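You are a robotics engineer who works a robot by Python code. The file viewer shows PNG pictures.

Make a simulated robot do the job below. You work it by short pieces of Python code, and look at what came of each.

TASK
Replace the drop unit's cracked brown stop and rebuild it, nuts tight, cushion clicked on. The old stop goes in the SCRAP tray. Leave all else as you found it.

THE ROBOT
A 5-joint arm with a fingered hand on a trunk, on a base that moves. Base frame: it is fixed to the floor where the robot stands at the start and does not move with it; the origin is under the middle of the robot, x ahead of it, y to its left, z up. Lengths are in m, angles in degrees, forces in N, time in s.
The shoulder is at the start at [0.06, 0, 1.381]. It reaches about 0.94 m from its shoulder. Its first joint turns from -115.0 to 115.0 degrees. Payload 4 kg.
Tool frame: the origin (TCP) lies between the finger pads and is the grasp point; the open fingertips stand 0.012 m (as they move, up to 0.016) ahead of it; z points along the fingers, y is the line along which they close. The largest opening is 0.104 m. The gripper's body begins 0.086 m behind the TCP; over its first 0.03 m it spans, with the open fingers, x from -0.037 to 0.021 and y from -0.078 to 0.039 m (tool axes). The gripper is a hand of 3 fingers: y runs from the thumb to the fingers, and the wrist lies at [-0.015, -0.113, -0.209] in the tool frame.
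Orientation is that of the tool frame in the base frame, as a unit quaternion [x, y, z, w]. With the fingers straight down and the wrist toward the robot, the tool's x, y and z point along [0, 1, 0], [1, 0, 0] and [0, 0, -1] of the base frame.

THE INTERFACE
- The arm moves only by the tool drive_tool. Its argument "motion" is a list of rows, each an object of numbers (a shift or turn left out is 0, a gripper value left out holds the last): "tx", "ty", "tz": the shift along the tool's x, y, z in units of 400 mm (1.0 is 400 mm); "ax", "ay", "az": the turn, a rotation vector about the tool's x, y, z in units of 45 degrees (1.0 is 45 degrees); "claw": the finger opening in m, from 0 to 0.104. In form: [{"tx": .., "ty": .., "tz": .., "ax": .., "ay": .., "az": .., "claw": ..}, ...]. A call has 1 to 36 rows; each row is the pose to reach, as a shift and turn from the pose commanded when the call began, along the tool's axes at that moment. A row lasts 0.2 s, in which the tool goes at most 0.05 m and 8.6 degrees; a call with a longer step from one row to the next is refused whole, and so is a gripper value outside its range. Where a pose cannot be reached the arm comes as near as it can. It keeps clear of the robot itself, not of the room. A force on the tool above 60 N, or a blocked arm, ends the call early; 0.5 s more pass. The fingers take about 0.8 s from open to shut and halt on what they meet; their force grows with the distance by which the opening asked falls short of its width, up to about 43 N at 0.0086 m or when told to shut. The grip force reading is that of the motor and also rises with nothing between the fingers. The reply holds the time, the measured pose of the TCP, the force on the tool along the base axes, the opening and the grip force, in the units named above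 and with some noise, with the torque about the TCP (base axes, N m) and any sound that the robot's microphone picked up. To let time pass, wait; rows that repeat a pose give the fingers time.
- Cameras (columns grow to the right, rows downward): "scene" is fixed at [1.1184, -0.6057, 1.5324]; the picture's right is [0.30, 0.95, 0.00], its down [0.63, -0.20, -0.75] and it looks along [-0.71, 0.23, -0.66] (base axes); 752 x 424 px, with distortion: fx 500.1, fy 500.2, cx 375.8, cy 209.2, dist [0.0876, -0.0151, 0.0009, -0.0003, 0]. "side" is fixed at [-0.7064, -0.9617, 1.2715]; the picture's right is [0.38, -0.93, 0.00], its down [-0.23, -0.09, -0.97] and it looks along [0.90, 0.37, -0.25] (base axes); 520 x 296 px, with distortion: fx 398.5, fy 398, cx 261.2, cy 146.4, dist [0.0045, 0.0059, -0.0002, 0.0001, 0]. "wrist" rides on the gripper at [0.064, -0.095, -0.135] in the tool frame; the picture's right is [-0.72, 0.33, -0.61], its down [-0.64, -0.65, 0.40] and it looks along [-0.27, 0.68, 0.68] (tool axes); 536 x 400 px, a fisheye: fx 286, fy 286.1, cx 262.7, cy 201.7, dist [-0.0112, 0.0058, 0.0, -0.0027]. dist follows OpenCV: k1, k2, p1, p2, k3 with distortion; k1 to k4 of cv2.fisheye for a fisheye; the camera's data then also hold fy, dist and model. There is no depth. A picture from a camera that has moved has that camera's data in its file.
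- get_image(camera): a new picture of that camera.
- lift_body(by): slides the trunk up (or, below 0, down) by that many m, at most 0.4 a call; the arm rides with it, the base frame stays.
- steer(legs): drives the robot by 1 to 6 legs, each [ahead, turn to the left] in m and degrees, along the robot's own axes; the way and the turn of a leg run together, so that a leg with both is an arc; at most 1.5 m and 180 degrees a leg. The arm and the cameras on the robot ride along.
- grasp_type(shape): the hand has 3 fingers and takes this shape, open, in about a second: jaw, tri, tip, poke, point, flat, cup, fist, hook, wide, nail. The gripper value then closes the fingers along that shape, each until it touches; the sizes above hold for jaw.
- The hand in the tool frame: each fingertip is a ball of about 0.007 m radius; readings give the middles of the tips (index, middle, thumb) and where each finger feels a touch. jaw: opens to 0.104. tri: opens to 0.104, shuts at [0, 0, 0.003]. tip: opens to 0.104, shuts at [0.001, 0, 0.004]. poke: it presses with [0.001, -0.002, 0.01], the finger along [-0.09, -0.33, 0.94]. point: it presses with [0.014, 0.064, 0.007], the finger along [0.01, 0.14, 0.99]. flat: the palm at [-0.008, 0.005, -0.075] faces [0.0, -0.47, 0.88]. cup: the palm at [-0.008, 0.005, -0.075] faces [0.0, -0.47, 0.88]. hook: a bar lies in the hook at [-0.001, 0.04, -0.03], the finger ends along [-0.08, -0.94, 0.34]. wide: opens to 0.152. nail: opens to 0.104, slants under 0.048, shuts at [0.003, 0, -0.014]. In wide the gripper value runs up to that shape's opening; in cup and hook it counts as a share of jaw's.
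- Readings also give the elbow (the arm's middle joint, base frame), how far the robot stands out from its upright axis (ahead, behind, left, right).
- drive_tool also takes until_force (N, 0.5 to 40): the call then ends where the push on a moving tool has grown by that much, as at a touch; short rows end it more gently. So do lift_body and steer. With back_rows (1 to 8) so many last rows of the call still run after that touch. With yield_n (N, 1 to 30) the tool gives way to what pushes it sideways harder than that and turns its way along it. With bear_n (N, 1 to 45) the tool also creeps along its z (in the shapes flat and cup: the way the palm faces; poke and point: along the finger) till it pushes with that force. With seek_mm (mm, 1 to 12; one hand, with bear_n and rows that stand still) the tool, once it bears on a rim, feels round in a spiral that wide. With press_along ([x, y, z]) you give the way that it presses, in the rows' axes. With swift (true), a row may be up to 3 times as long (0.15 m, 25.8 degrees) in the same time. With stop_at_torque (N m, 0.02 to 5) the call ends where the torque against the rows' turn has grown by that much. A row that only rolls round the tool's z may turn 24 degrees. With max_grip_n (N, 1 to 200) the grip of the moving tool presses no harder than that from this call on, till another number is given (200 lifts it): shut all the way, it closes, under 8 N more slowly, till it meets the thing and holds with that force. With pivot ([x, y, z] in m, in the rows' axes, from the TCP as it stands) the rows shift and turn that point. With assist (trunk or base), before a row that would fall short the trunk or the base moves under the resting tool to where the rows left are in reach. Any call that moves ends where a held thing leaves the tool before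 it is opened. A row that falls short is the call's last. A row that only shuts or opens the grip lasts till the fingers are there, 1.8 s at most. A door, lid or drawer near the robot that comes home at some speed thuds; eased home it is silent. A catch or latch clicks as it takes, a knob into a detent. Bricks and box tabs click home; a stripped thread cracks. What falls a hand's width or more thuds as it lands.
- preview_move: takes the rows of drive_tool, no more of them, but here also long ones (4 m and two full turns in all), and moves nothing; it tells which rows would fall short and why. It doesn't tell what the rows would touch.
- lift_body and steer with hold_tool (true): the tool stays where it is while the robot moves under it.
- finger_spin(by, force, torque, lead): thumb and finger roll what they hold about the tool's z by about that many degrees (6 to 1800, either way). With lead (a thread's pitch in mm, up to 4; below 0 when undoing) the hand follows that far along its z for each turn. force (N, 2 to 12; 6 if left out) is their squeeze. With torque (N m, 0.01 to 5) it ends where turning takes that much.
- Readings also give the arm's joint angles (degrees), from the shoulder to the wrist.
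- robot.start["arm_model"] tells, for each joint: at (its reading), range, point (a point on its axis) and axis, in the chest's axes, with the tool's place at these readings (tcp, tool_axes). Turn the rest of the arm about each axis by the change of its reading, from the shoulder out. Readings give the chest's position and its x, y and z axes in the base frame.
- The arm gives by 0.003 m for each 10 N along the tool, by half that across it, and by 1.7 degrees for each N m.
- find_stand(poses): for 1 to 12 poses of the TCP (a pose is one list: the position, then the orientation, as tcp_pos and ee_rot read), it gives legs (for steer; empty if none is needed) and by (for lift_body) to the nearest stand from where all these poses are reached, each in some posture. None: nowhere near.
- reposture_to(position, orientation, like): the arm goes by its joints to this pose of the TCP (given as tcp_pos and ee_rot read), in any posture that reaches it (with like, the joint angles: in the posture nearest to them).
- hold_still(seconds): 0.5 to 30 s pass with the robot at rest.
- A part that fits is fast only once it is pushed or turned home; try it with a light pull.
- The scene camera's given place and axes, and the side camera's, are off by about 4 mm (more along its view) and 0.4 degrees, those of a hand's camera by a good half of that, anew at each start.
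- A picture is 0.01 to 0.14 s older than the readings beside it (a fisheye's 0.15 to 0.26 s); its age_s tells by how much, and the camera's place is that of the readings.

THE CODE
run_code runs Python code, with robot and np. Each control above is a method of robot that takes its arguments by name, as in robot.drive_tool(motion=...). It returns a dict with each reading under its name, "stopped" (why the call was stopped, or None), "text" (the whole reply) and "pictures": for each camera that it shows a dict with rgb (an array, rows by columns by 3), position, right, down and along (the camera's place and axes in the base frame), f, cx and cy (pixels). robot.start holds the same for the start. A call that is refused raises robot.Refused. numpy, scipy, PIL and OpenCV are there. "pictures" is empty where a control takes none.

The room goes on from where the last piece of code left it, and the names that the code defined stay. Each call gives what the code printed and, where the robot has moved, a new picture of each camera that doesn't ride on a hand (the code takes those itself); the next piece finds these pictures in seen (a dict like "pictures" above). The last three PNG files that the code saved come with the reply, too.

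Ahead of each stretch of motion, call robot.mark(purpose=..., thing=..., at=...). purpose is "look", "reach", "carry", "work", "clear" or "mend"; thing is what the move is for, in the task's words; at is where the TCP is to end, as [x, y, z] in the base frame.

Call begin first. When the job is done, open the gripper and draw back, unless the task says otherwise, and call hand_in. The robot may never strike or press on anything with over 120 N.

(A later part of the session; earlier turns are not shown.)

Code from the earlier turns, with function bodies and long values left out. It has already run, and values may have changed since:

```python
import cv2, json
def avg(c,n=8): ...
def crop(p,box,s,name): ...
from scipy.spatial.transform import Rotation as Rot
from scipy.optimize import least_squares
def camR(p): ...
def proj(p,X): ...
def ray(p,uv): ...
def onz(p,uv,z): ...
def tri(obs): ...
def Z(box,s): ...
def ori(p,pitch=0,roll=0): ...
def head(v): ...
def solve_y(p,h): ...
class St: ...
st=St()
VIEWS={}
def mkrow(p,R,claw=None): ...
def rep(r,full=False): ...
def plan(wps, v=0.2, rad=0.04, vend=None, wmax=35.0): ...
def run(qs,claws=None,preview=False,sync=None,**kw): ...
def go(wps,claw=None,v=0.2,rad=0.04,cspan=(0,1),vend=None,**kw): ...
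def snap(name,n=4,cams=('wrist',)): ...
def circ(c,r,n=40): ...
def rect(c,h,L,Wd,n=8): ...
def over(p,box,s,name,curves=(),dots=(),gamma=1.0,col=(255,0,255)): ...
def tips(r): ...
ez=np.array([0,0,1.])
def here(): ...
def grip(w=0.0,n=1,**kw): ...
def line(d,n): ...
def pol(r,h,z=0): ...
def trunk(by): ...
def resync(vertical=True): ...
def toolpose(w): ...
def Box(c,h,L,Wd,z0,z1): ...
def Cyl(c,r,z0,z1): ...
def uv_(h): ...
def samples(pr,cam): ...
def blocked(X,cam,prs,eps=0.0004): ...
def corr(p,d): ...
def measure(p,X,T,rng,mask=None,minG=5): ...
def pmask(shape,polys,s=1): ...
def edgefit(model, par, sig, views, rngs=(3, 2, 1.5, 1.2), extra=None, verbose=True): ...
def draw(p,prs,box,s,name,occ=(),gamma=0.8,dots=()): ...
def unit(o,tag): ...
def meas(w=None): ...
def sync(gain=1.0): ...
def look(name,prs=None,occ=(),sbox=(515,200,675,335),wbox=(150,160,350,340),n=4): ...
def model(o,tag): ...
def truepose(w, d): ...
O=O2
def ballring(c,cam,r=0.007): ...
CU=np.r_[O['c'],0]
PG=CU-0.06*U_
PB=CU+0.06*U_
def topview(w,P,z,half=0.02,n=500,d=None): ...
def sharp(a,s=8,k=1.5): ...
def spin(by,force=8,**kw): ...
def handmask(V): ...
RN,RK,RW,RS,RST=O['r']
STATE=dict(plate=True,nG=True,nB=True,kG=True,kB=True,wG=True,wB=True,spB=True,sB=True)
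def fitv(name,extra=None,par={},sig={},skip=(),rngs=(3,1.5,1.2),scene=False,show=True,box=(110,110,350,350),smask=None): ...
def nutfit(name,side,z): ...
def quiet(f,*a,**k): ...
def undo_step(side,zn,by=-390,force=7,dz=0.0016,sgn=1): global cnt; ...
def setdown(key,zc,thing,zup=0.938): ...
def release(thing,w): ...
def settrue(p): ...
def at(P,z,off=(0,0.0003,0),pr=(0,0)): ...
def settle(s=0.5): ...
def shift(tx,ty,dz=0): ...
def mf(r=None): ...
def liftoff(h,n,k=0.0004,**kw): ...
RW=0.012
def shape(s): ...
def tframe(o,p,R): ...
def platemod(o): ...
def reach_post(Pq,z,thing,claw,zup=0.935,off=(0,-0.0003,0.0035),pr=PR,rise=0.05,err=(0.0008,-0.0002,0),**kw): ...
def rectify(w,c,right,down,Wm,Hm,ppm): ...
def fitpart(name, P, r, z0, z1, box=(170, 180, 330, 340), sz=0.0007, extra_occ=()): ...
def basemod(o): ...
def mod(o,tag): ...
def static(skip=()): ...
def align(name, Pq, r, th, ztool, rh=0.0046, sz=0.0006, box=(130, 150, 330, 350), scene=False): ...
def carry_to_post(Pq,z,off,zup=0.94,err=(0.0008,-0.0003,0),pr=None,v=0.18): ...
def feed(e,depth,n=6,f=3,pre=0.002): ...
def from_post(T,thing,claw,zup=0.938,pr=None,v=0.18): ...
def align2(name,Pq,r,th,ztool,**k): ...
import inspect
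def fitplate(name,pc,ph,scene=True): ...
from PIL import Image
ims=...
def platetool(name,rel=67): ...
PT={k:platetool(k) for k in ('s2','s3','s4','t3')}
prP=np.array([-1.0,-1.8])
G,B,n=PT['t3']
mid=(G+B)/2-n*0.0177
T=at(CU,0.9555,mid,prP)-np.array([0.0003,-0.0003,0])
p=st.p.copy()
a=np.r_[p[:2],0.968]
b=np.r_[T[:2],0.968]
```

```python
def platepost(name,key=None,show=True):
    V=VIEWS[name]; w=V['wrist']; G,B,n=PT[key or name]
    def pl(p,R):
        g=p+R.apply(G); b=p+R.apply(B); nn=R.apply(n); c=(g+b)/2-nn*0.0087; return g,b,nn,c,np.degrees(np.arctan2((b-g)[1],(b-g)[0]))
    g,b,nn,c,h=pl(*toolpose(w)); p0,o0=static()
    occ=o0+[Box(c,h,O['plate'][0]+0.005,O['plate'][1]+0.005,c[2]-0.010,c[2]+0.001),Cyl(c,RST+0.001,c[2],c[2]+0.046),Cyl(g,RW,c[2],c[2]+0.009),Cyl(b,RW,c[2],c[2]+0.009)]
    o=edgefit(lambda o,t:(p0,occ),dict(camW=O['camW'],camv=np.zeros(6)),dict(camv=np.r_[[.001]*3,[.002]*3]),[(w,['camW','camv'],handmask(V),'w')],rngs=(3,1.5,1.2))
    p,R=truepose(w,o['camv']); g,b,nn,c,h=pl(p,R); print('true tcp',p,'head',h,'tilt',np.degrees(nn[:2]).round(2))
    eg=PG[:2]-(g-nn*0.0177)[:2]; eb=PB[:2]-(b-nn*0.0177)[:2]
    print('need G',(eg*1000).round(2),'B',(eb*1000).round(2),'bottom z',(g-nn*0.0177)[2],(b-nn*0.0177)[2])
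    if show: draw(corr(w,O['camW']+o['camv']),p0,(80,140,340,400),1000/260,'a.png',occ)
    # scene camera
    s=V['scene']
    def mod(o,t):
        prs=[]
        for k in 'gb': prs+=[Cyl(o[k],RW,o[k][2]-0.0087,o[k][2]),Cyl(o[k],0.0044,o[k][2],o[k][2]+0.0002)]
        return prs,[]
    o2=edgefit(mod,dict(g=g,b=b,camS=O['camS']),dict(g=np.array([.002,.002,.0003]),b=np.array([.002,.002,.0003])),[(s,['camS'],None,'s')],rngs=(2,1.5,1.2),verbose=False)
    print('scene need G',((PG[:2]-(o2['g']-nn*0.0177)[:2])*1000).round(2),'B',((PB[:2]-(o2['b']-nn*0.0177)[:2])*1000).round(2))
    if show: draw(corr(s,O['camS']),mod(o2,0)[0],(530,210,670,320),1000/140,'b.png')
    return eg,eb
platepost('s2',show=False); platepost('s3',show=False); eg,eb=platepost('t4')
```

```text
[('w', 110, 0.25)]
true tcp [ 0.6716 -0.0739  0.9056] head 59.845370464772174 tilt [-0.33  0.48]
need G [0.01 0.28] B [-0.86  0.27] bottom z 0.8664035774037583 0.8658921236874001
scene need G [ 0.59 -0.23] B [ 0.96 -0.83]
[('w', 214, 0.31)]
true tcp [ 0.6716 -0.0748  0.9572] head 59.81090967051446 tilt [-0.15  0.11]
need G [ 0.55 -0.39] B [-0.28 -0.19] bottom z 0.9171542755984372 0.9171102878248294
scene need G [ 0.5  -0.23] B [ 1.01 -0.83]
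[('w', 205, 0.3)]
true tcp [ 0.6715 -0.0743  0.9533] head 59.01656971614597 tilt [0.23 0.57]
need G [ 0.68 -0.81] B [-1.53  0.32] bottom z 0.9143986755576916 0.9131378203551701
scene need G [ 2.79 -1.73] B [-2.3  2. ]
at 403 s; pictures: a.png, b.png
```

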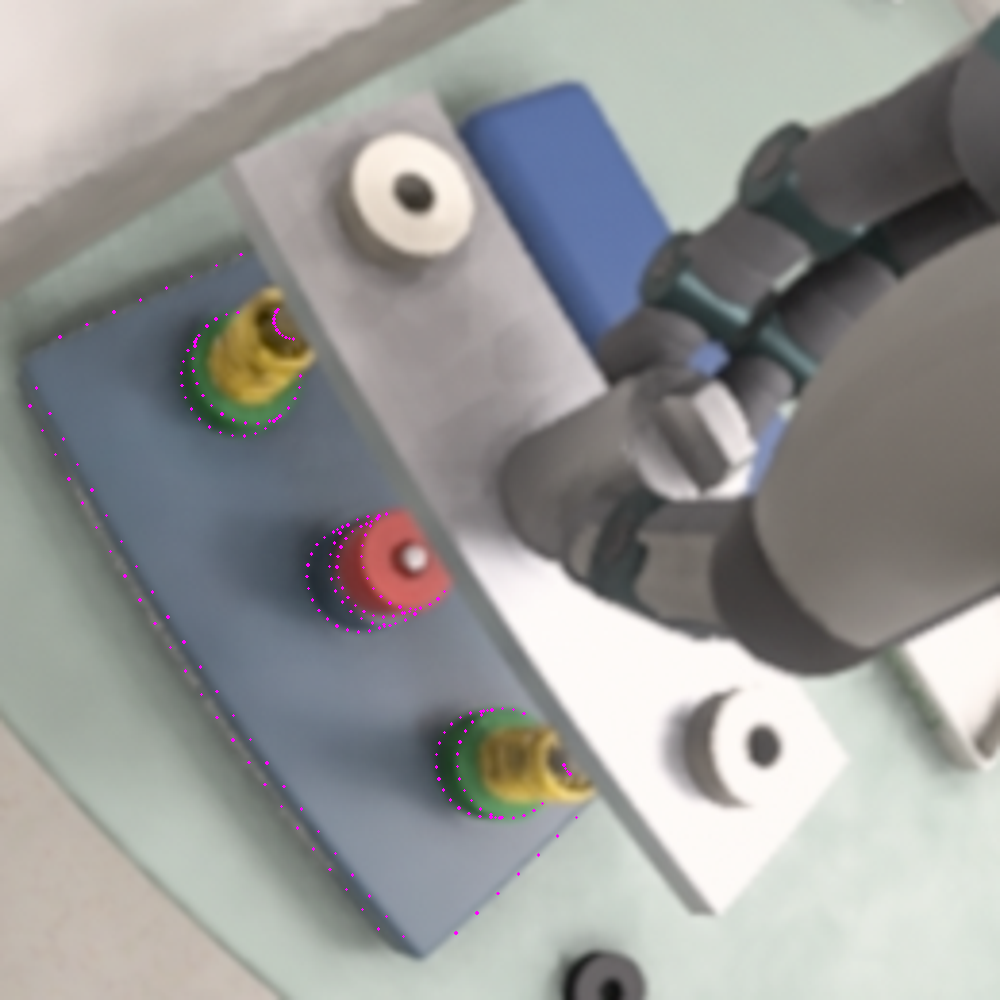

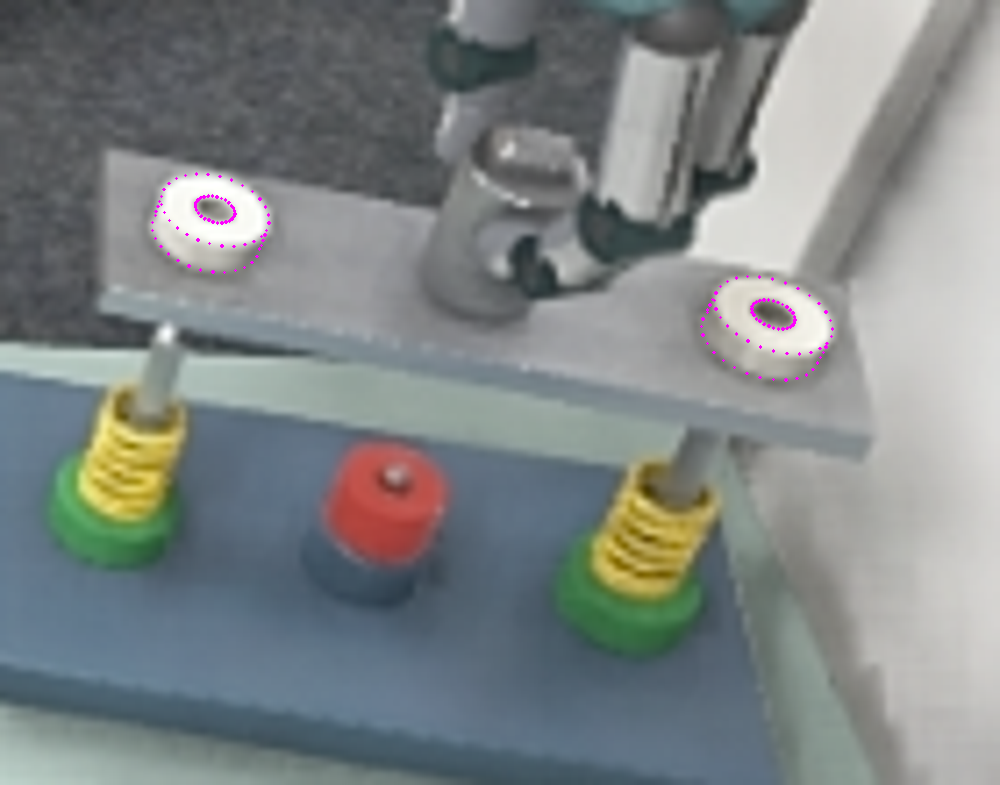

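```python
def tri2(c1,x1,c2,x2):
    A=np.zeros((3,3)); bb=np.zeros(3)
    for c,x in((c1,x1),(c2,x2)):
        d=(x-c)/np.linalg.norm(x-c); M=np.eye(3)-np.outer(d,d); A+=M; bb+=M@c
    X=np.linalg.solve(A,bb); d=(x1-c1)/np.linalg.norm(x1-c1); return X,np.linalg.norm(np.cross(X-c1,d))*2
def platetri(name,key=None):
    V=VIEWS[name]; w=V['wrist']; G,B,n=PT[key or name]
    def pl(p,R):
        g=p+R.apply(G); b=p+R.apply(B); nn=R.apply(n); c=(g+b)/2-nn*0.0087; return g,b,nn,c,np.degrees(np.arctan2((b-g)[1],(b-g)[0]))
    g,b,nn,c,h=pl(*toolpose(w)); p0,o0=static()
    occ=o0+[Box(c,h,O['plate'][0]+0.005,O['plate'][1]+0.005,c[2]-0.010,c[2]+0.001),Cyl(c,RST+0.001,c[2],c[2]+0.046),Cyl(g,RW,c[2],c[2]+0.009),Cyl(b,RW,c[2],c[2]+0.009)]
    o=edgefit(lambda o,t:(p0,occ),dict(camW=O['camW'],camv=np.zeros(6)),dict(camv=np.r_[[.001]*3,[.002]*3]),[(w,['camW','camv'],handmask(V),'w')],rngs=(3,1.5,1.2),verbose=False)
    p,R=truepose(w,o['camv']); g,b,nn,c,h=pl(p,R); cw=corr(w,O['camW']+o['camv'])['position']; s=V['scene']; cs=corr(s,O['camS'])['position']
    def mod(o,t):
        prs=[]
        for k in 'gb': prs+=[Cyl(o[k],RW,o[k][2]-0.0087,o[k][2]),Cyl(o[k],0.0044,o[k][2],o[k][2]+0.0002)]
        return prs,[]
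    o2=edgefit(mod,dict(g=g,b=b,camS=O['camS']),dict(g=np.array([.004,.004,.0003]),b=np.array([.004,.004,.0003])),[(s,['camS'],None,'s')],rngs=(3,2,1.5,1.2),verbose=False)
    (g2,mg),(b2,mb)=tri2(cw,g,cs,o2['g']),tri2(cw,b,cs,o2['b']); d=b2-g2
    print(name,'G',g2,'B',b2,'miss',round(mg*1000,2),round(mb*1000,2),'need G',((PG-g2)[:2]*1000).round(2),'B',((PB-b2)[:2]*1000).round(2),'head %.2f'%np.degrees(np.arctan2(d[1],d[0])),'B-G dz %.2f'%(d[2]*1000),'len %.2f'%(np.linalg.norm(d)*1000),'n',np.degrees(nn[:2]).round(2))
    return g2,b2,p,R
PG=np.array(PG); PB=np.array(PB); print(PG,PB)
if len(PG)==2: PG=np.r_[PG,0]; PB=np.r_[PB,0]
for k in('s2','s3','t4'): res=platetri(k)
```

```text
[ 0.6415 -0.1269  0.    ] [ 0.7012 -0.0228  0.    ]
s2 G [ 0.6412 -0.1268  0.8845] B [ 0.7009 -0.0228  0.8849] miss 0.2 0.21 need G [ 0.33 -0.13] B [ 0.26 -0.01] head 60.14 B-G dz 0.35 len 119.93 n [-0.33  0.48]
s3 G [ 0.6409 -0.1266  0.9348] B [ 0.7007 -0.0226  0.9356] miss 0.06 0.29 need G [ 0.59 -0.33] B [ 0.47 -0.25] head 60.13 B-G dz 0.85 len 119.99 n [-0.15  0.11]
t4 G [ 0.6401 -0.1255  0.9331] B [ 0.7031 -0.0234  0.9299] miss 1.18 0.84 need G [ 1.42 -1.39] B [-1.95  0.59] head 58.33 B-G dz -3.18 len 120.06 n [0.23 0.57]
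at 403 s; pictures: none, as the robot has not moved
```

```python
def rigid(name,X0,h0,views=('wrist','scene'),show=True):
    V=VIEWS[name]; w=V['wrist']; s=V['scene']
    G,B,n=PT[name]; p,R=toolpose(w); g=p+R.apply(G); b=p+R.apply(B); c=(g+b)/2-ez*0.0087; h=np.degrees(np.arctan2((b-g)[1],(b-g)[0]))
    p0,o0=static(); occ=o0+[Box(c,h,O['plate'][0]+0.005,O['plate'][1]+0.005,c[2]-0.010,c[2]+0.001),Cyl(c,RST+0.001,c[2],c[2]+0.046),Cyl(g,RW,c[2],c[2]+0.009),Cyl(b,RW,c[2],c[2]+0.009)]
    o=edgefit(lambda o,t:(p0,occ),dict(camW=O['camW'],camv=np.zeros(6)),dict(camv=np.r_[[.002]*3,[.006]*3]),[(w,['camW','camv'],handmask(V),'w')],rngs=(3,1.5,1.2,1.2),verbose=False)
    print('camv',(o['camv']*1000).round(2))
    o3=edgefit(lambda o,t:(p0,occ),dict(camS=O['camS'],camv=np.zeros(6)),dict(camv=np.r_[[.0001]*3,[.002]*3]),[(s,['camS','camv'],None,'s')],rngs=(2,1.5,1.2),verbose=False)
    print('scene camv',(o3['camv']*1000).round(2))
    return o,o3
for k in('s3','t4'): rigid(k,0,0)
ims=[cv2.resize(np.clip(VIEWS[k]['scene']['rgb'],0,255).astype(np.uint8)[215:330,520:665],None,fx=6,fy=6,interpolation=cv2.INTER_CUBIC) for k in('s3','t4')]
Image.fromarray(np.hstack(ims)).save('c.png')
ims=[cv2.resize(np.clip(VIEWS[k]['side']['rgb'],0,255).astype(np.uint8)[105:170,160:225],None,fx=12,fy=12,interpolation=cv2.INTER_CUBIC) for k in('s3','t4')]
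Image.fromarray(np.hstack(ims)).save('d.png')
ims=[cv2.resize(np.clip(VIEWS[k]['wrist']['rgb'],0,255).astype(np.uint8)[150:400,70:330],None,fx=3.4,fy=3.4,interpolation=cv2.INTER_CUBIC) for k in('s3','t4')]
Image.fromarray(np.hstack(ims)).save('e.png')
```

```text
camv [ 0.2  -0.27  0.04 -1.53 -0.81  2.25]
scene camv [-0.   -0.    0.   -0.06  0.13  0.3 ]
camv [-0.47 -1.1   0.13  0.19  0.92  3.73]
scene camv [ 0.   -0.    0.   -0.08  0.12 -0.02]
at 403 s; pictures: c.png, d.png, e.png
```

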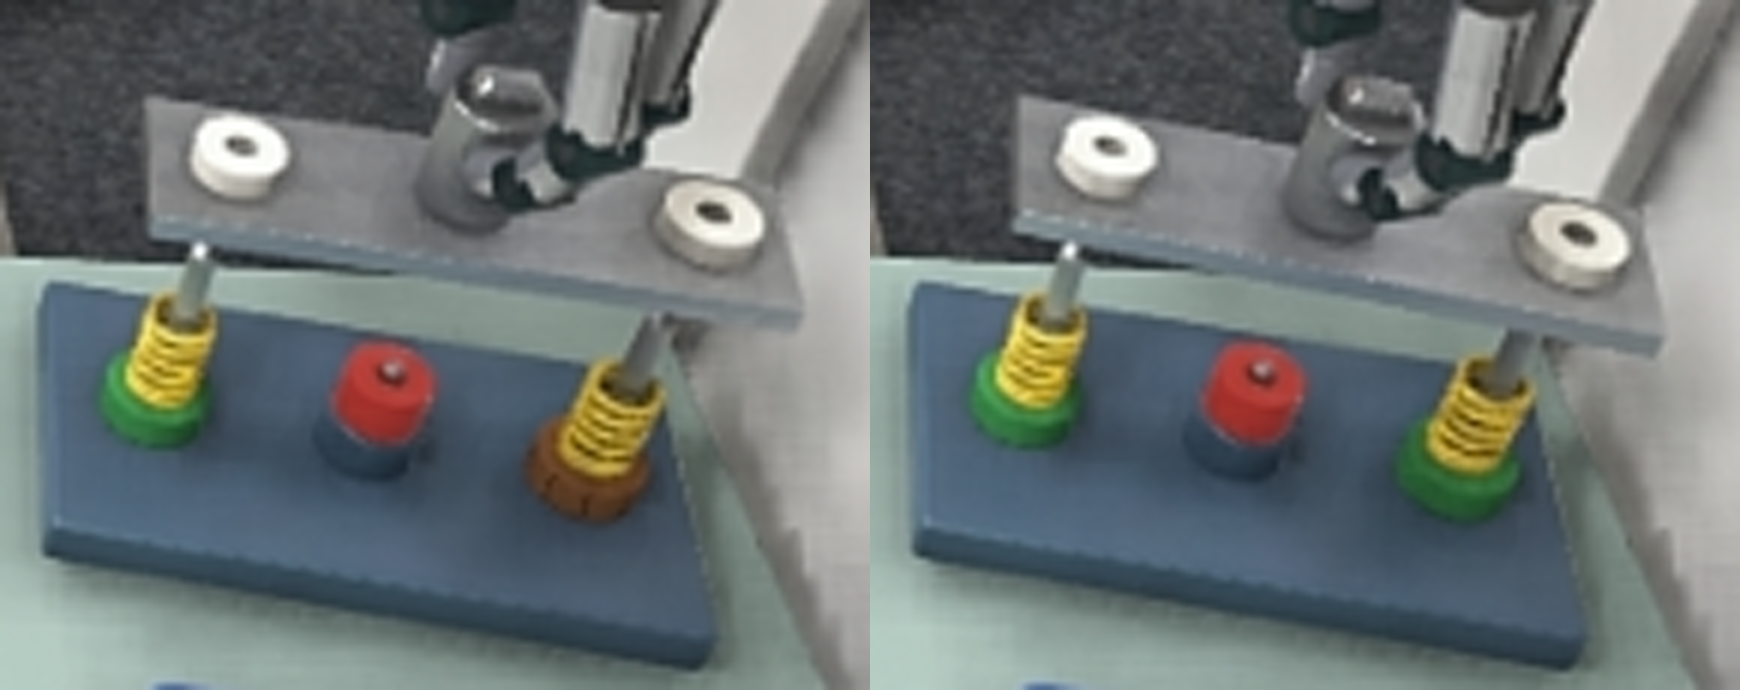

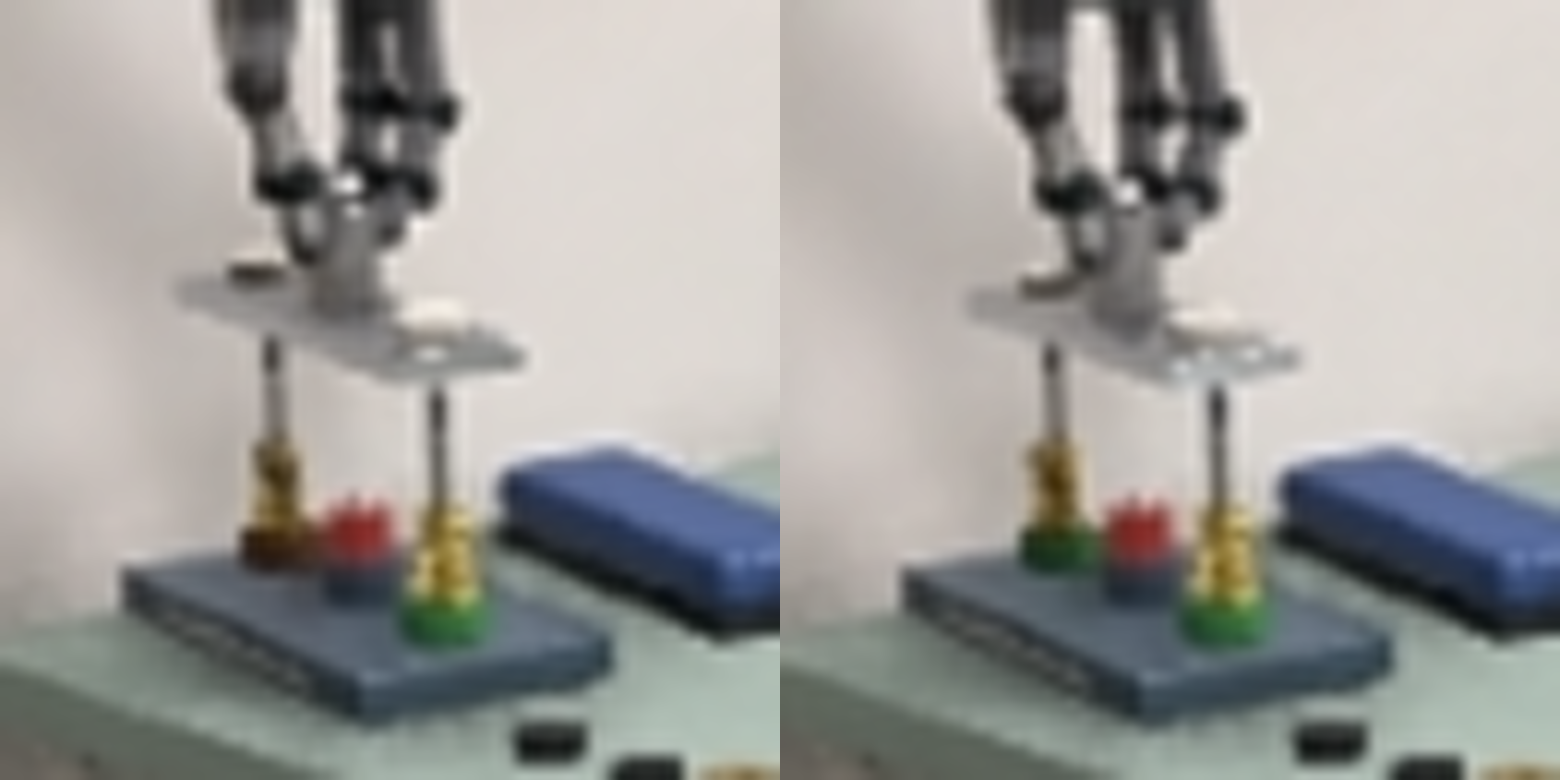

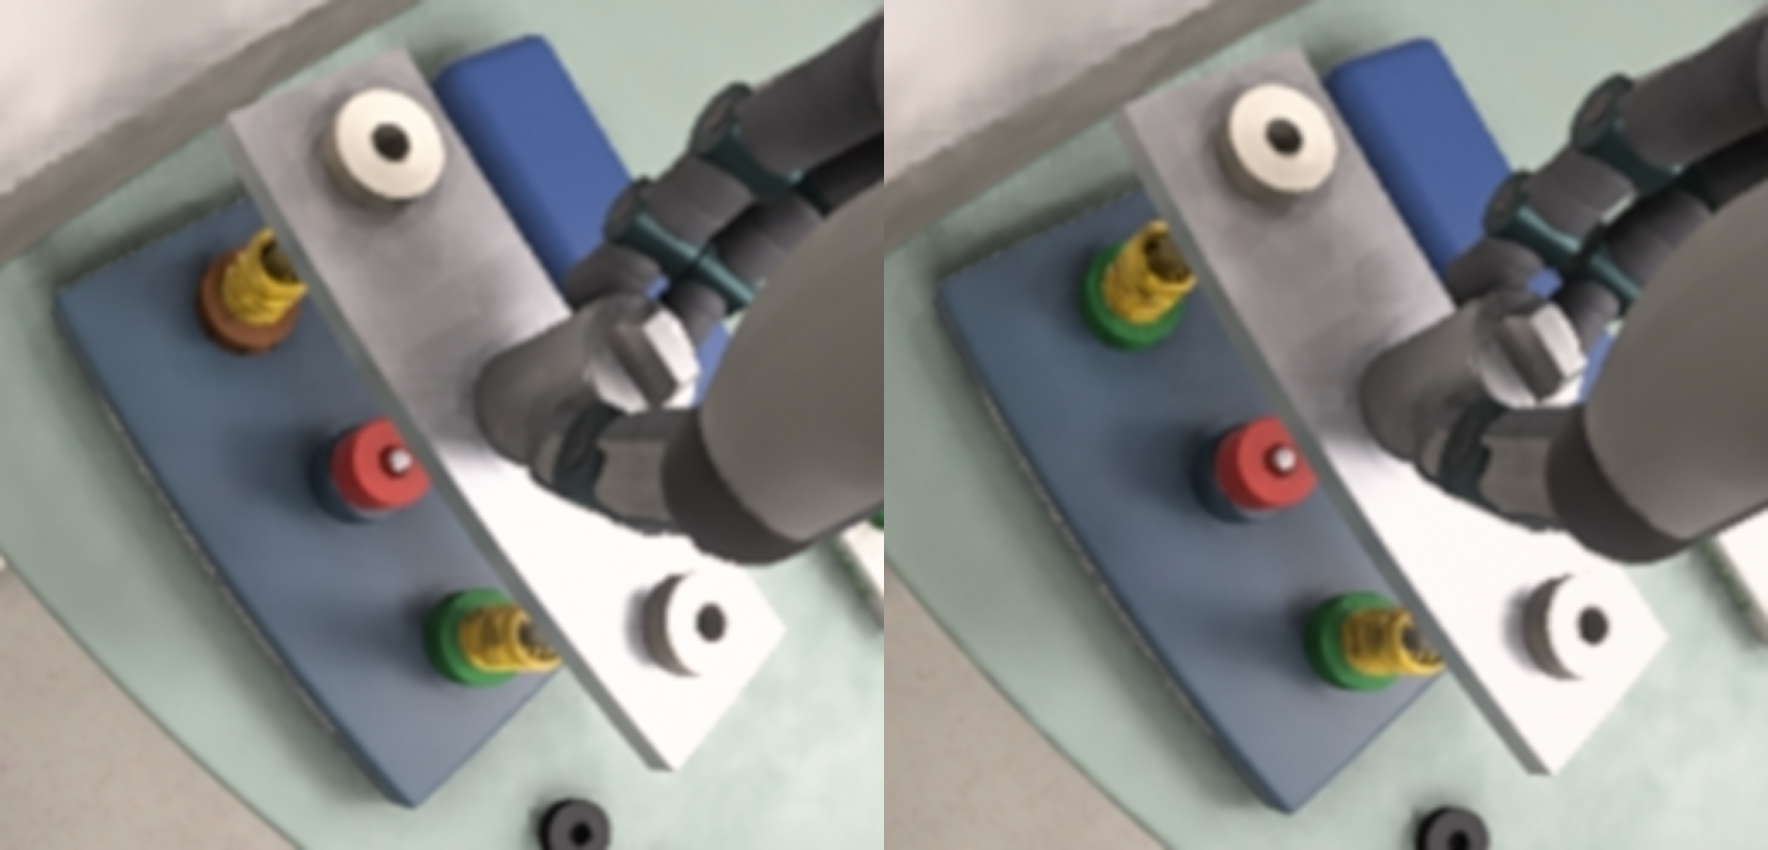

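```python
def movecam(c,c0,T):
    # camera as seen from a body that is moved by T (shift, rotvec about c0)
    Rb=Rot.from_rotvec(T[3:]); q=dict(c); q['position']=c0+Rb.inv().apply(c['position']-c0-T[:3])
    for k in('right','down','along'): q[k]=Rb.inv().apply(np.array(c[k]))
    return q
def joint(name,c0,x0=None,cams=('wrist','scene'),camD=None,rngs=(4,3,2,1.5,1.2,1.2),show=True):
    V=VIEWS[name]; c0=np.array(c0,float); oo=dict(pc=c0,ph=60.2,eG=np.array([0.0009,-0.0003]),eB=np.array([0.0011,-0.0002])); prs=platemod(oo); z=c0[2]+0.0087
    prs=prs+[Cyl(prs[2][1],0.0044,z,z+0.0002),Cyl(prs[3][1],0.0044,z,z+0.0002)]
    p0,o0=static(); occ=o0+[Box(c0,60.2,O['plate'][0]+0.008,O['plate'][1]+0.008,c0[2]-0.011,c0[2]+0.002),Cyl(c0,RST+0.001,c0[2],c0[2]+0.046),prs[2],prs[3]]
    sg=np.r_[[.004]*3,[.04]*3,[.001]*3,[.003]*3]; x=np.zeros(12) if x0 is None else x0/sg
    hm=handmask(V)
    def items(x):
        y=x*sg; cw=corr(V['wrist'],O['camW']+y[6:]); L=[(cw,p0,occ,hm,V['wrist']),(movecam(cw,c0,y[:6]),prs,[],hm,V['wrist'])]
        if 'scene' in cams: L.append((movecam(corr(V['scene'],O['camS']),c0,y[:6]),prs,[],None,V['scene']))
        if 'side' in cams: L.append((movecam(corr(V['side'],camD),c0,y[:6]),prs[:1]+prs[2:4],[],None,V['side']))
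        return L
    for rng in rngs:
        ms=[]
        for c,P_,oc,mk,pic in items(x):
            L=[samples(pr,c['position']) for pr in P_]; X=np.vstack([l[0] for l in L]); T=np.vstack([l[1] for l in L])
            U,N,ok,g=measure(c,X,T,rng if pic is V['wrist'] else min(rng,2),mk); pic['g']=c['g']; ok&=~blocked(X,c['position'],P_+oc); ms.append((X[ok],U[ok],N[ok],np.minimum(1,g[ok]/15)))
        def res(x,split=False):
            R=[]
            for (c,*_),(X,U,N,wt) in zip(items(x),ms):
                e=((proj(c,X)-U)*N).sum(1); R.append(e if split else wt*np.sign(e)*np.sqrt(np.log1p((e/.4)**2))*.6)
            return R if split else np.concatenate(R+[x])
        sol=least_squares(res,x,max_nfev=15); x=sol.x
    y=x*sg; sd=np.sqrt(np.diag(np.linalg.inv(sol.jac.T@sol.jac)))*sg; Rb=Rot.from_rotvec(y[3:6])
    H=[c0+y[:3]+Rb.apply(np.r_[prs[i][1],c0[2]-0.009]-c0) for i in(2,3)]; d=H[1]-H[0]
    print(name,[(len(e),round(float(np.median(abs(e))),2)) for e in res(x,True)],'need G',((PG-H[0])[:2]*1000).round(2),'B',((PB-H[1])[:2]*1000).round(2),'z',H[0][2].round(4),H[1][2].round(4),'head %.2f'%np.degrees(np.arctan2(d[1],d[0])),'n',np.degrees(Rb.apply(ez)[:2]).round(2),'sd',np.degrees(sd[3:6]).round(2),'camv',(y[6:]*1000).round(1))
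    if show:
        L=items(x); draw(L[1][0],prs,(110,110,370,370),1000/260,'a.png'); draw(L[2][0],prs,(530,210,670,320),1000/140,'b.png')
    return y,H,Rb
J={}
J['s3']=joint('s3',[0.6703,-0.0746,0.926],show=False)
J['t4']=joint('t4',[0.6703,-0.0746,0.9225],x0=np.r_[0,0,0,0,0,-0.025,np.zeros(6)])
```

```text
s3 [(192, 0.3), (256, 0.2), (350, 0.3)] need G [ 0.59 -0.24] B [ 0.21 -0.23] z 0.9169 0.9177 head 60.04 n [-0.2 -0.3] sd [0.2  0.28 0.1 ] camv [ 0.   0.3 -0.   0.6 -0.4  1.4]
t4 [(185, 0.31), (254, 0.3), (356, 0.2)] need G [ 1.6  -0.56] B [-2.04  1.45] z 0.9152 0.9121 head 58.22 n [-0.01  1.72] sd [0.2  0.28 0.11] camv [-0.   0.2 -0.5  4.1  0.8  5.5]
at 403 s; pictures: a.png, b.png
```

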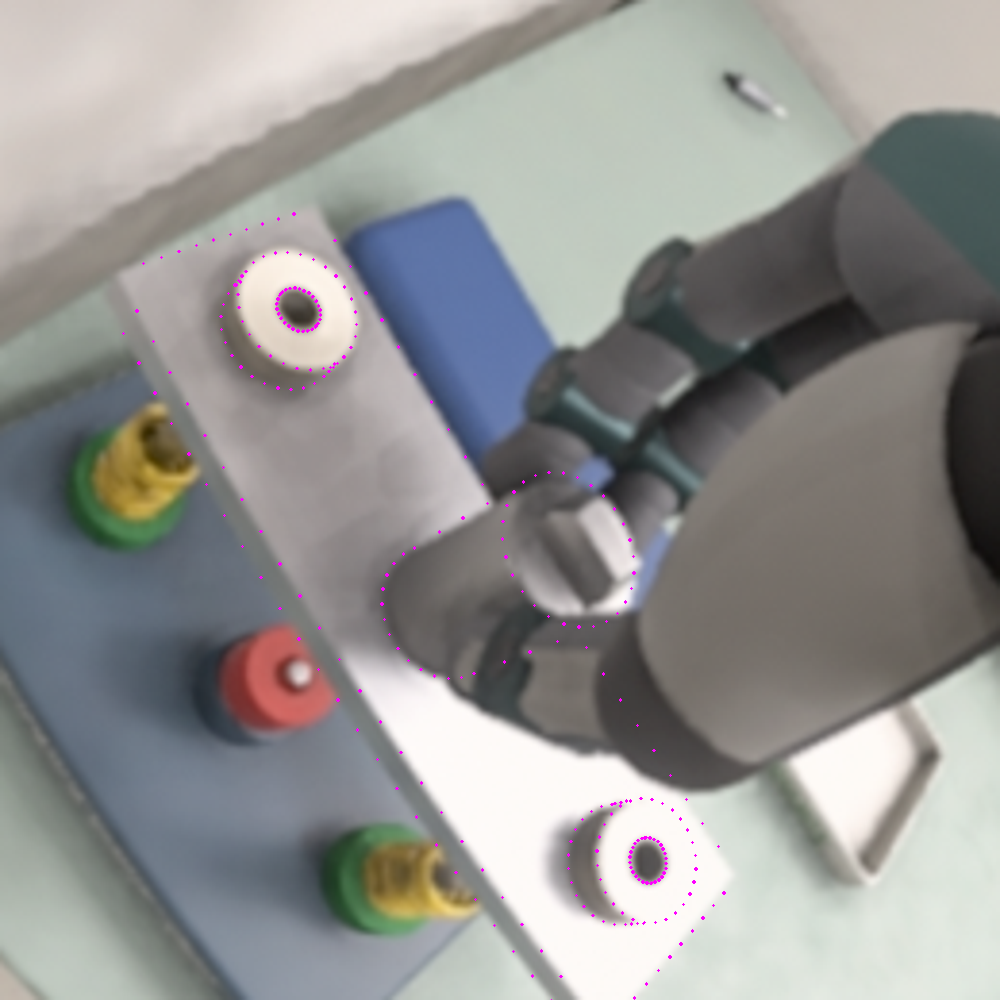

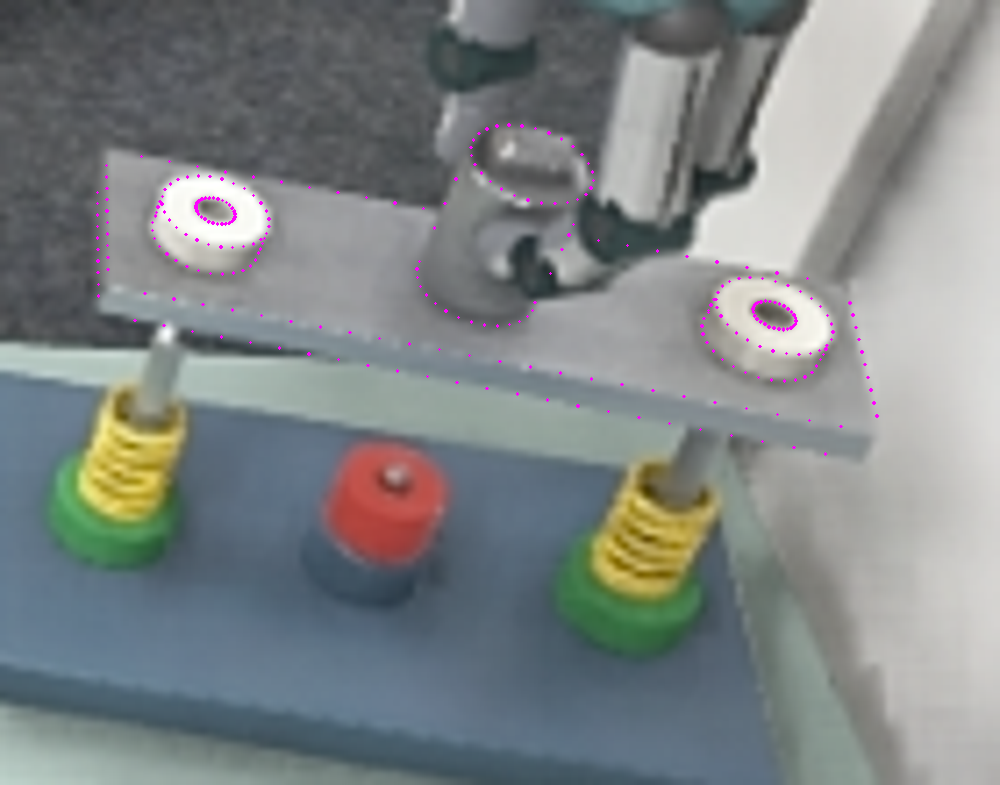

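```python
G,B,n=PT['t4']; mid=(G+B)/2-n*0.0177
c_now=st.p+st.R.apply(mid); pr2=np.array([-1.1,-3.3])
T=at(c_now+[-0.00045,0.00015,0],st.p[2]-0.0005,mid,pr2); print(T-st.p)
run([np.r_[T,pr2]]); settle()
snap('t5',4,cams=('wrist','scene','side')); PT['t5']=platetool('t5',66.2)
platepost('t5',show=False); platetri('t5')
J['t5']=joint('t5',[0.6703,-0.0746,0.922],x0=np.r_[0,0,0,-0.03,0,-0.005,np.zeros(6)])
ims=[cv2.resize(np.clip(VIEWS[k]['side']['rgb'],0,255).astype(np.uint8)[105:170,160:225],None,fx=9,fy=9,interpolation=cv2.INTER_CUBIC) for k in('s3','t4','t5')]
Image.fromarray(np.hstack(ims)).save('d.png')
```

```text
[-0.0004  0.0008 -0.0005]
t 403.5 tcp [ 0.6703 -0.0736  0.953 ] d(mm) [ 0.1 -0.3 -2. ] dR [-0.1 -0.1  0. ] F [0.0, -0.8, -3.0] T [0.05, -0.01, -0.01] w 0.0164 g 19.9 stop None
    fingertips: [[0.0078, 0.0147, 0.0038], [-0.0085, 0.0152, 0.0046], [-0.0003, -0.0175, 0.0028]]
    touch: [[0.0057, 0.0127, 0.0039], [-0.0069, 0.0129, 0.0044], [0.0002, -0.0114, 0.0032]]
    joints allow a turn about the tool's z of: [0.0, 0.0]
t 404.0 tcp [ 0.6702 -0.0736  0.953 ] d(mm) [ 0.  -0.3 -2. ] dR [-0.1 -0.1  0. ] F [1.0, 0.5, -3.2] T [-0.02, 0.01, -0.01] w 0.0164 g 19.5 stop None
    mean force: [0.23, -0.38, -2.86]
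    fingertips: [[0.0078, 0.0147, 0.0038], [-0.0085, 0.0152, 0.0046], [-0.0003, -0.0175, 0.0028]]
    touch: [[0.0062, 0.0127, 0.0049], [-0.0076, 0.0123, 0.003], [0.0001, -0.0119, 0.0036]]
t5 G [-54.77 -26.12  21.13] B [53.97 25.19 22.18] mid [-0.4  -0.47 21.66] dist 120.24 head 64.74 n [-0.09  1.37]
[('w', 215, 0.27)]
true tcp [ 0.6713 -0.0734  0.9532] head 59.201244747009945 tilt [0.55 1.89]
need G [ 1.38 -0.23] B [-0.52  0.67] bottom z 0.9158375017164593 0.9118414265508915
scene need G [ 1.82 -0.65] B [-0.64  1.15]
t5 G [ 0.6402 -0.1259  0.9338] B [ 0.7019 -0.023   0.9293] miss 0.1 0.29 need G [ 1.36 -1.04] B [-0.74  0.23] head 59.03 B-G dz -4.52 len 120.05 n [0.55 1.89]
t5 [(190, 0.31), (272, 0.28), (338, 0.2)] need G [ 1.35 -0.04] B [-0.79  1.1 ] z 0.916 0.9115 head 59.05 n [0.18 2.41] sd [0.19 0.28 0.11] camv [-0.3  0.4  0.2  1.2  0.7  1.7]
at 404 s; pictures: scene, side, a.png, b.png, d.png
```

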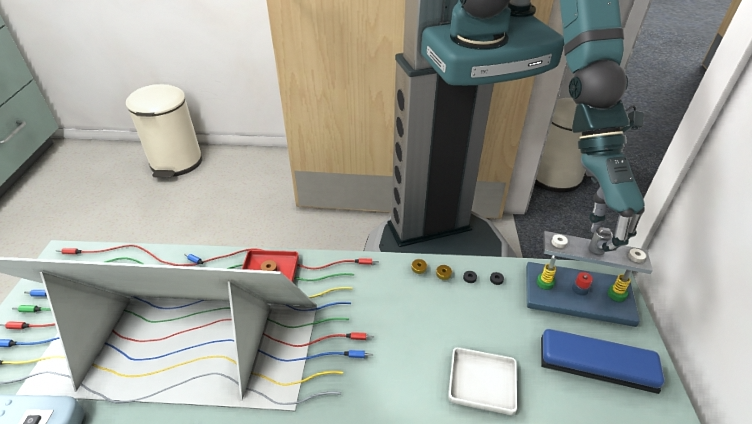

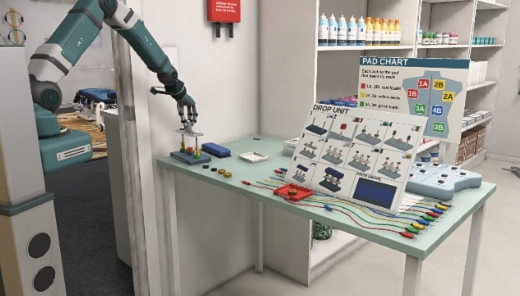

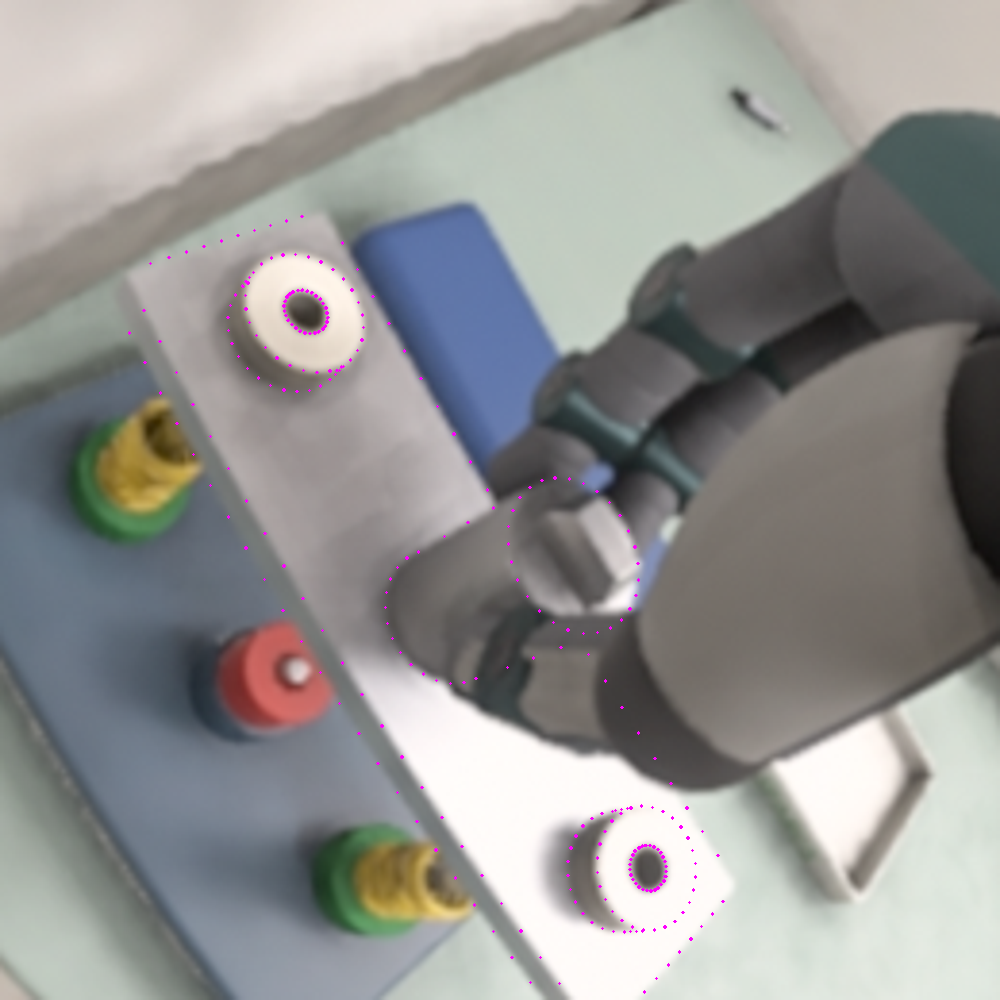

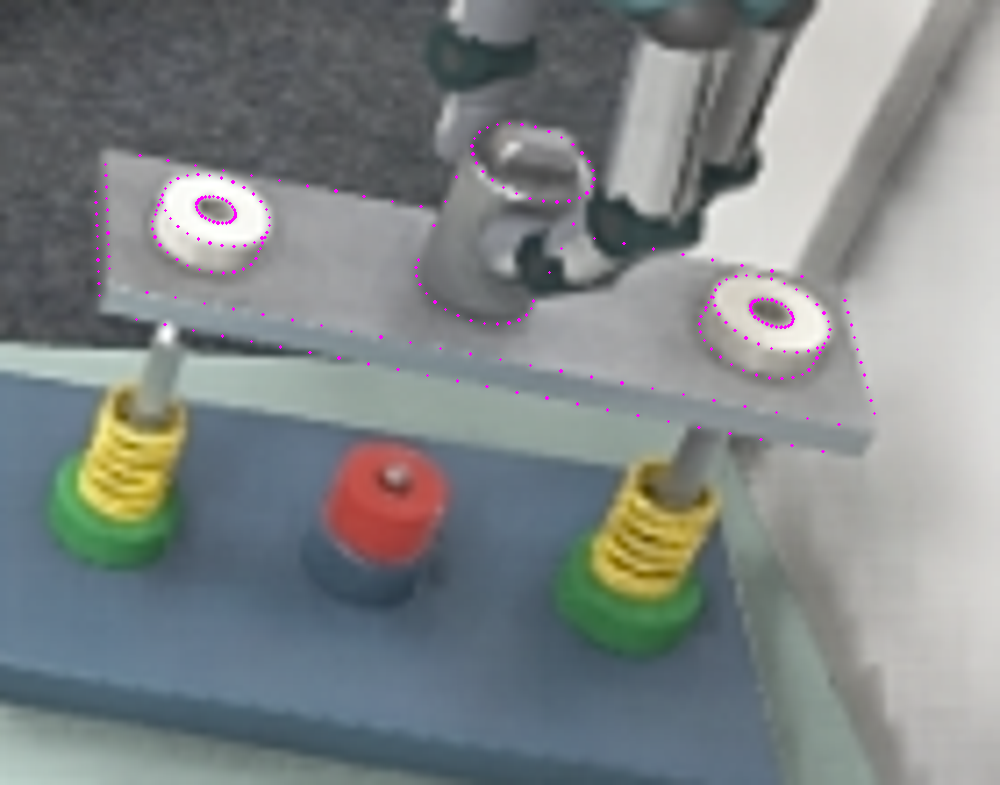

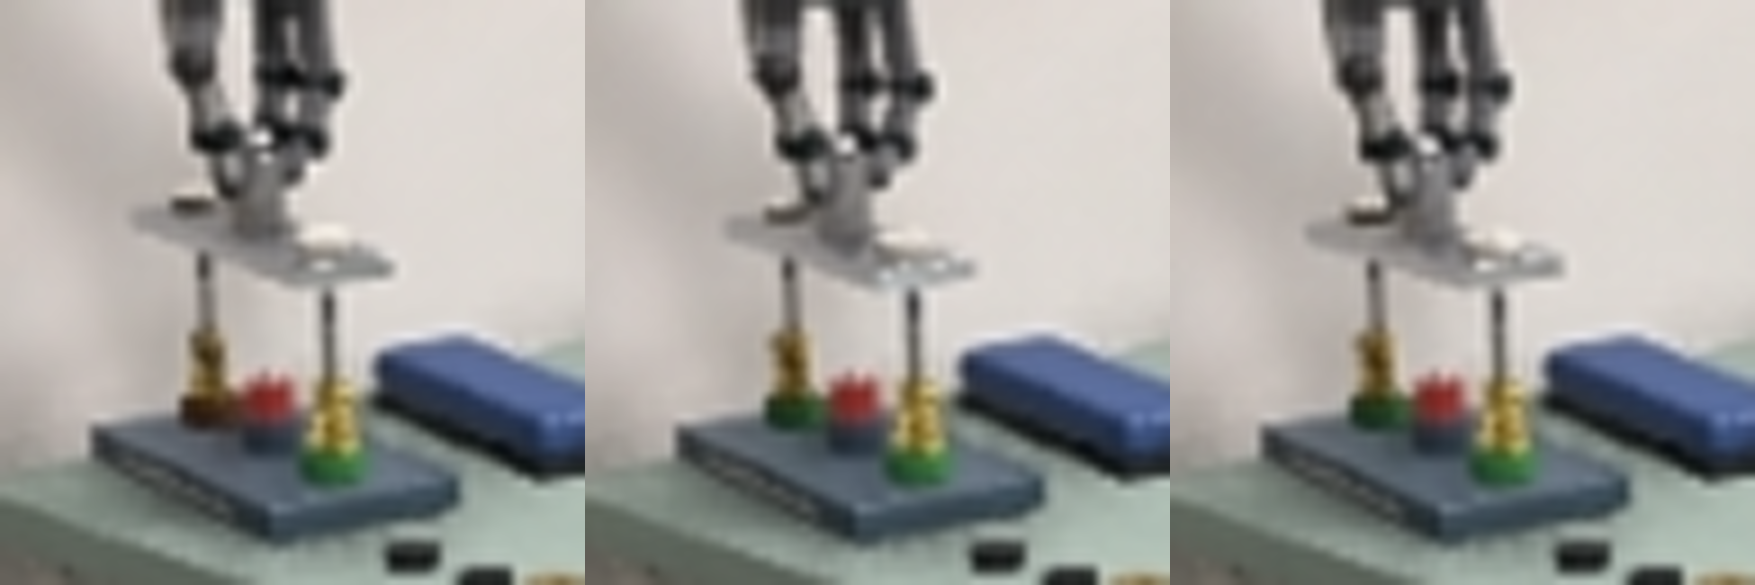

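```python
r=feed([-0.0005,0.0009],0.0085,n=4,f=2.5)
settle()
snap('t6',4,cams=('wrist','scene','side')); PT['t6']=platetool('t6',64.7)
platepost('t6',show=False); platetri('t6')
J['t6']=joint('t6',[0.6703,-0.0746,0.9135],x0=np.r_[0,0,0,-0.035,0,-0.015,np.zeros(6)])
```

```text
t 404.4 tcp [ 0.6698 -0.0725  0.9505] d(mm) [ 0.1 -0.1 -2.5] dR [ 0.1  0.1 -0.1] F [0.8, 0.4, -3.7] T [0.01, 0.02, 0.0] w 0.0164 g 20.0 stop None
    fingertips: [[0.0078, 0.0147, 0.0038], [-0.0085, 0.0152, 0.0046], [-0.0003, -0.0175, 0.0028]]
    touch: [[0.0058, 0.0119, 0.0042], [-0.0076, 0.012, 0.0046], [-0.0007, -0.0121, 0.0035]]
    joints allow a turn about the tool's z of: [0.0, 0.0]
t 405.5 tcp [ 0.6693 -0.0728  0.9445] d(mm) [-0.4 -0.4 -2. ] dR [ 0.1  0.1 -0.1] F [0.3, -0.1, -3.2] T [-0.03, -0.02, -0.03] w 0.0164 g 19.9 stop None
    fingertips: [[0.0078, 0.0147, 0.0038], [-0.0085, 0.0152, 0.0046], [-0.0003, -0.0175, 0.0028]]
    touch: [[0.0057, 0.0123, 0.0032], [-0.0072, 0.0125, 0.0038], [-0.0003, -0.0129, 0.0028]]
    joints allow a turn about the tool's z of: [0.0, 0.0]
t 406.0 tcp [ 0.6693 -0.0728  0.9447] d(mm) [-0.4 -0.4 -1.8] dR [ 0.1  0.1 -0.1] F [0.2, -0.4, -2.6] T [0.0, 0.01, -0.01] w 0.0164 g 20.2 stop None
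    mean force: [-0.23, 0.1, -3.09]
    fingertips: [[0.0078, 0.0147, 0.0038], [-0.0085, 0.0152, 0.0046], [-0.0003, -0.0175, 0.0028]]
    touch: [[0.0064, 0.0123, 0.0042], [-0.0079, 0.0117, 0.0042], [-0.0005, -0.0117, 0.003]]
t6 G [-54.75 -26.15  21.01] B [53.94 25.36 22.59] mid [-0.4  -0.39 21.8 ] dist 120.29 head 64.64 n [0.14 1.45]
[('w', 184, 0.3)]
true tcp [ 0.67   -0.0723  0.9454] head 59.1261446862601 tilt [0.48 2.16]
need G [ 2.56 -1.17] B [ 0.51 -0.21] bottom z 0.9081456974695701 0.9037358885727087
scene need G [ 2.42 -1.2 ] B [0.46 0.09]
t6 G [ 0.6392 -0.1251  0.9258] B [ 0.7008 -0.022   0.9213] miss 0.13 0.22 need G [ 2.35 -1.86] B [ 0.34 -0.78] head 59.11 B-G dz -4.52 len 120.17 n [0.48 2.16]
t6 [(179, 0.3), (278, 0.3), (342, 0.3)] need G [ 2.33 -0.99] B [0.26 0.11] z 0.908 0.9033 head 59.08 n [0.19 2.5 ] sd [0.2  0.28 0.11] camv [-0.1  0.3  1.1  0.9  0.7  0.9]
at 406 s; pictures: scene, side, a.png, b.png
```

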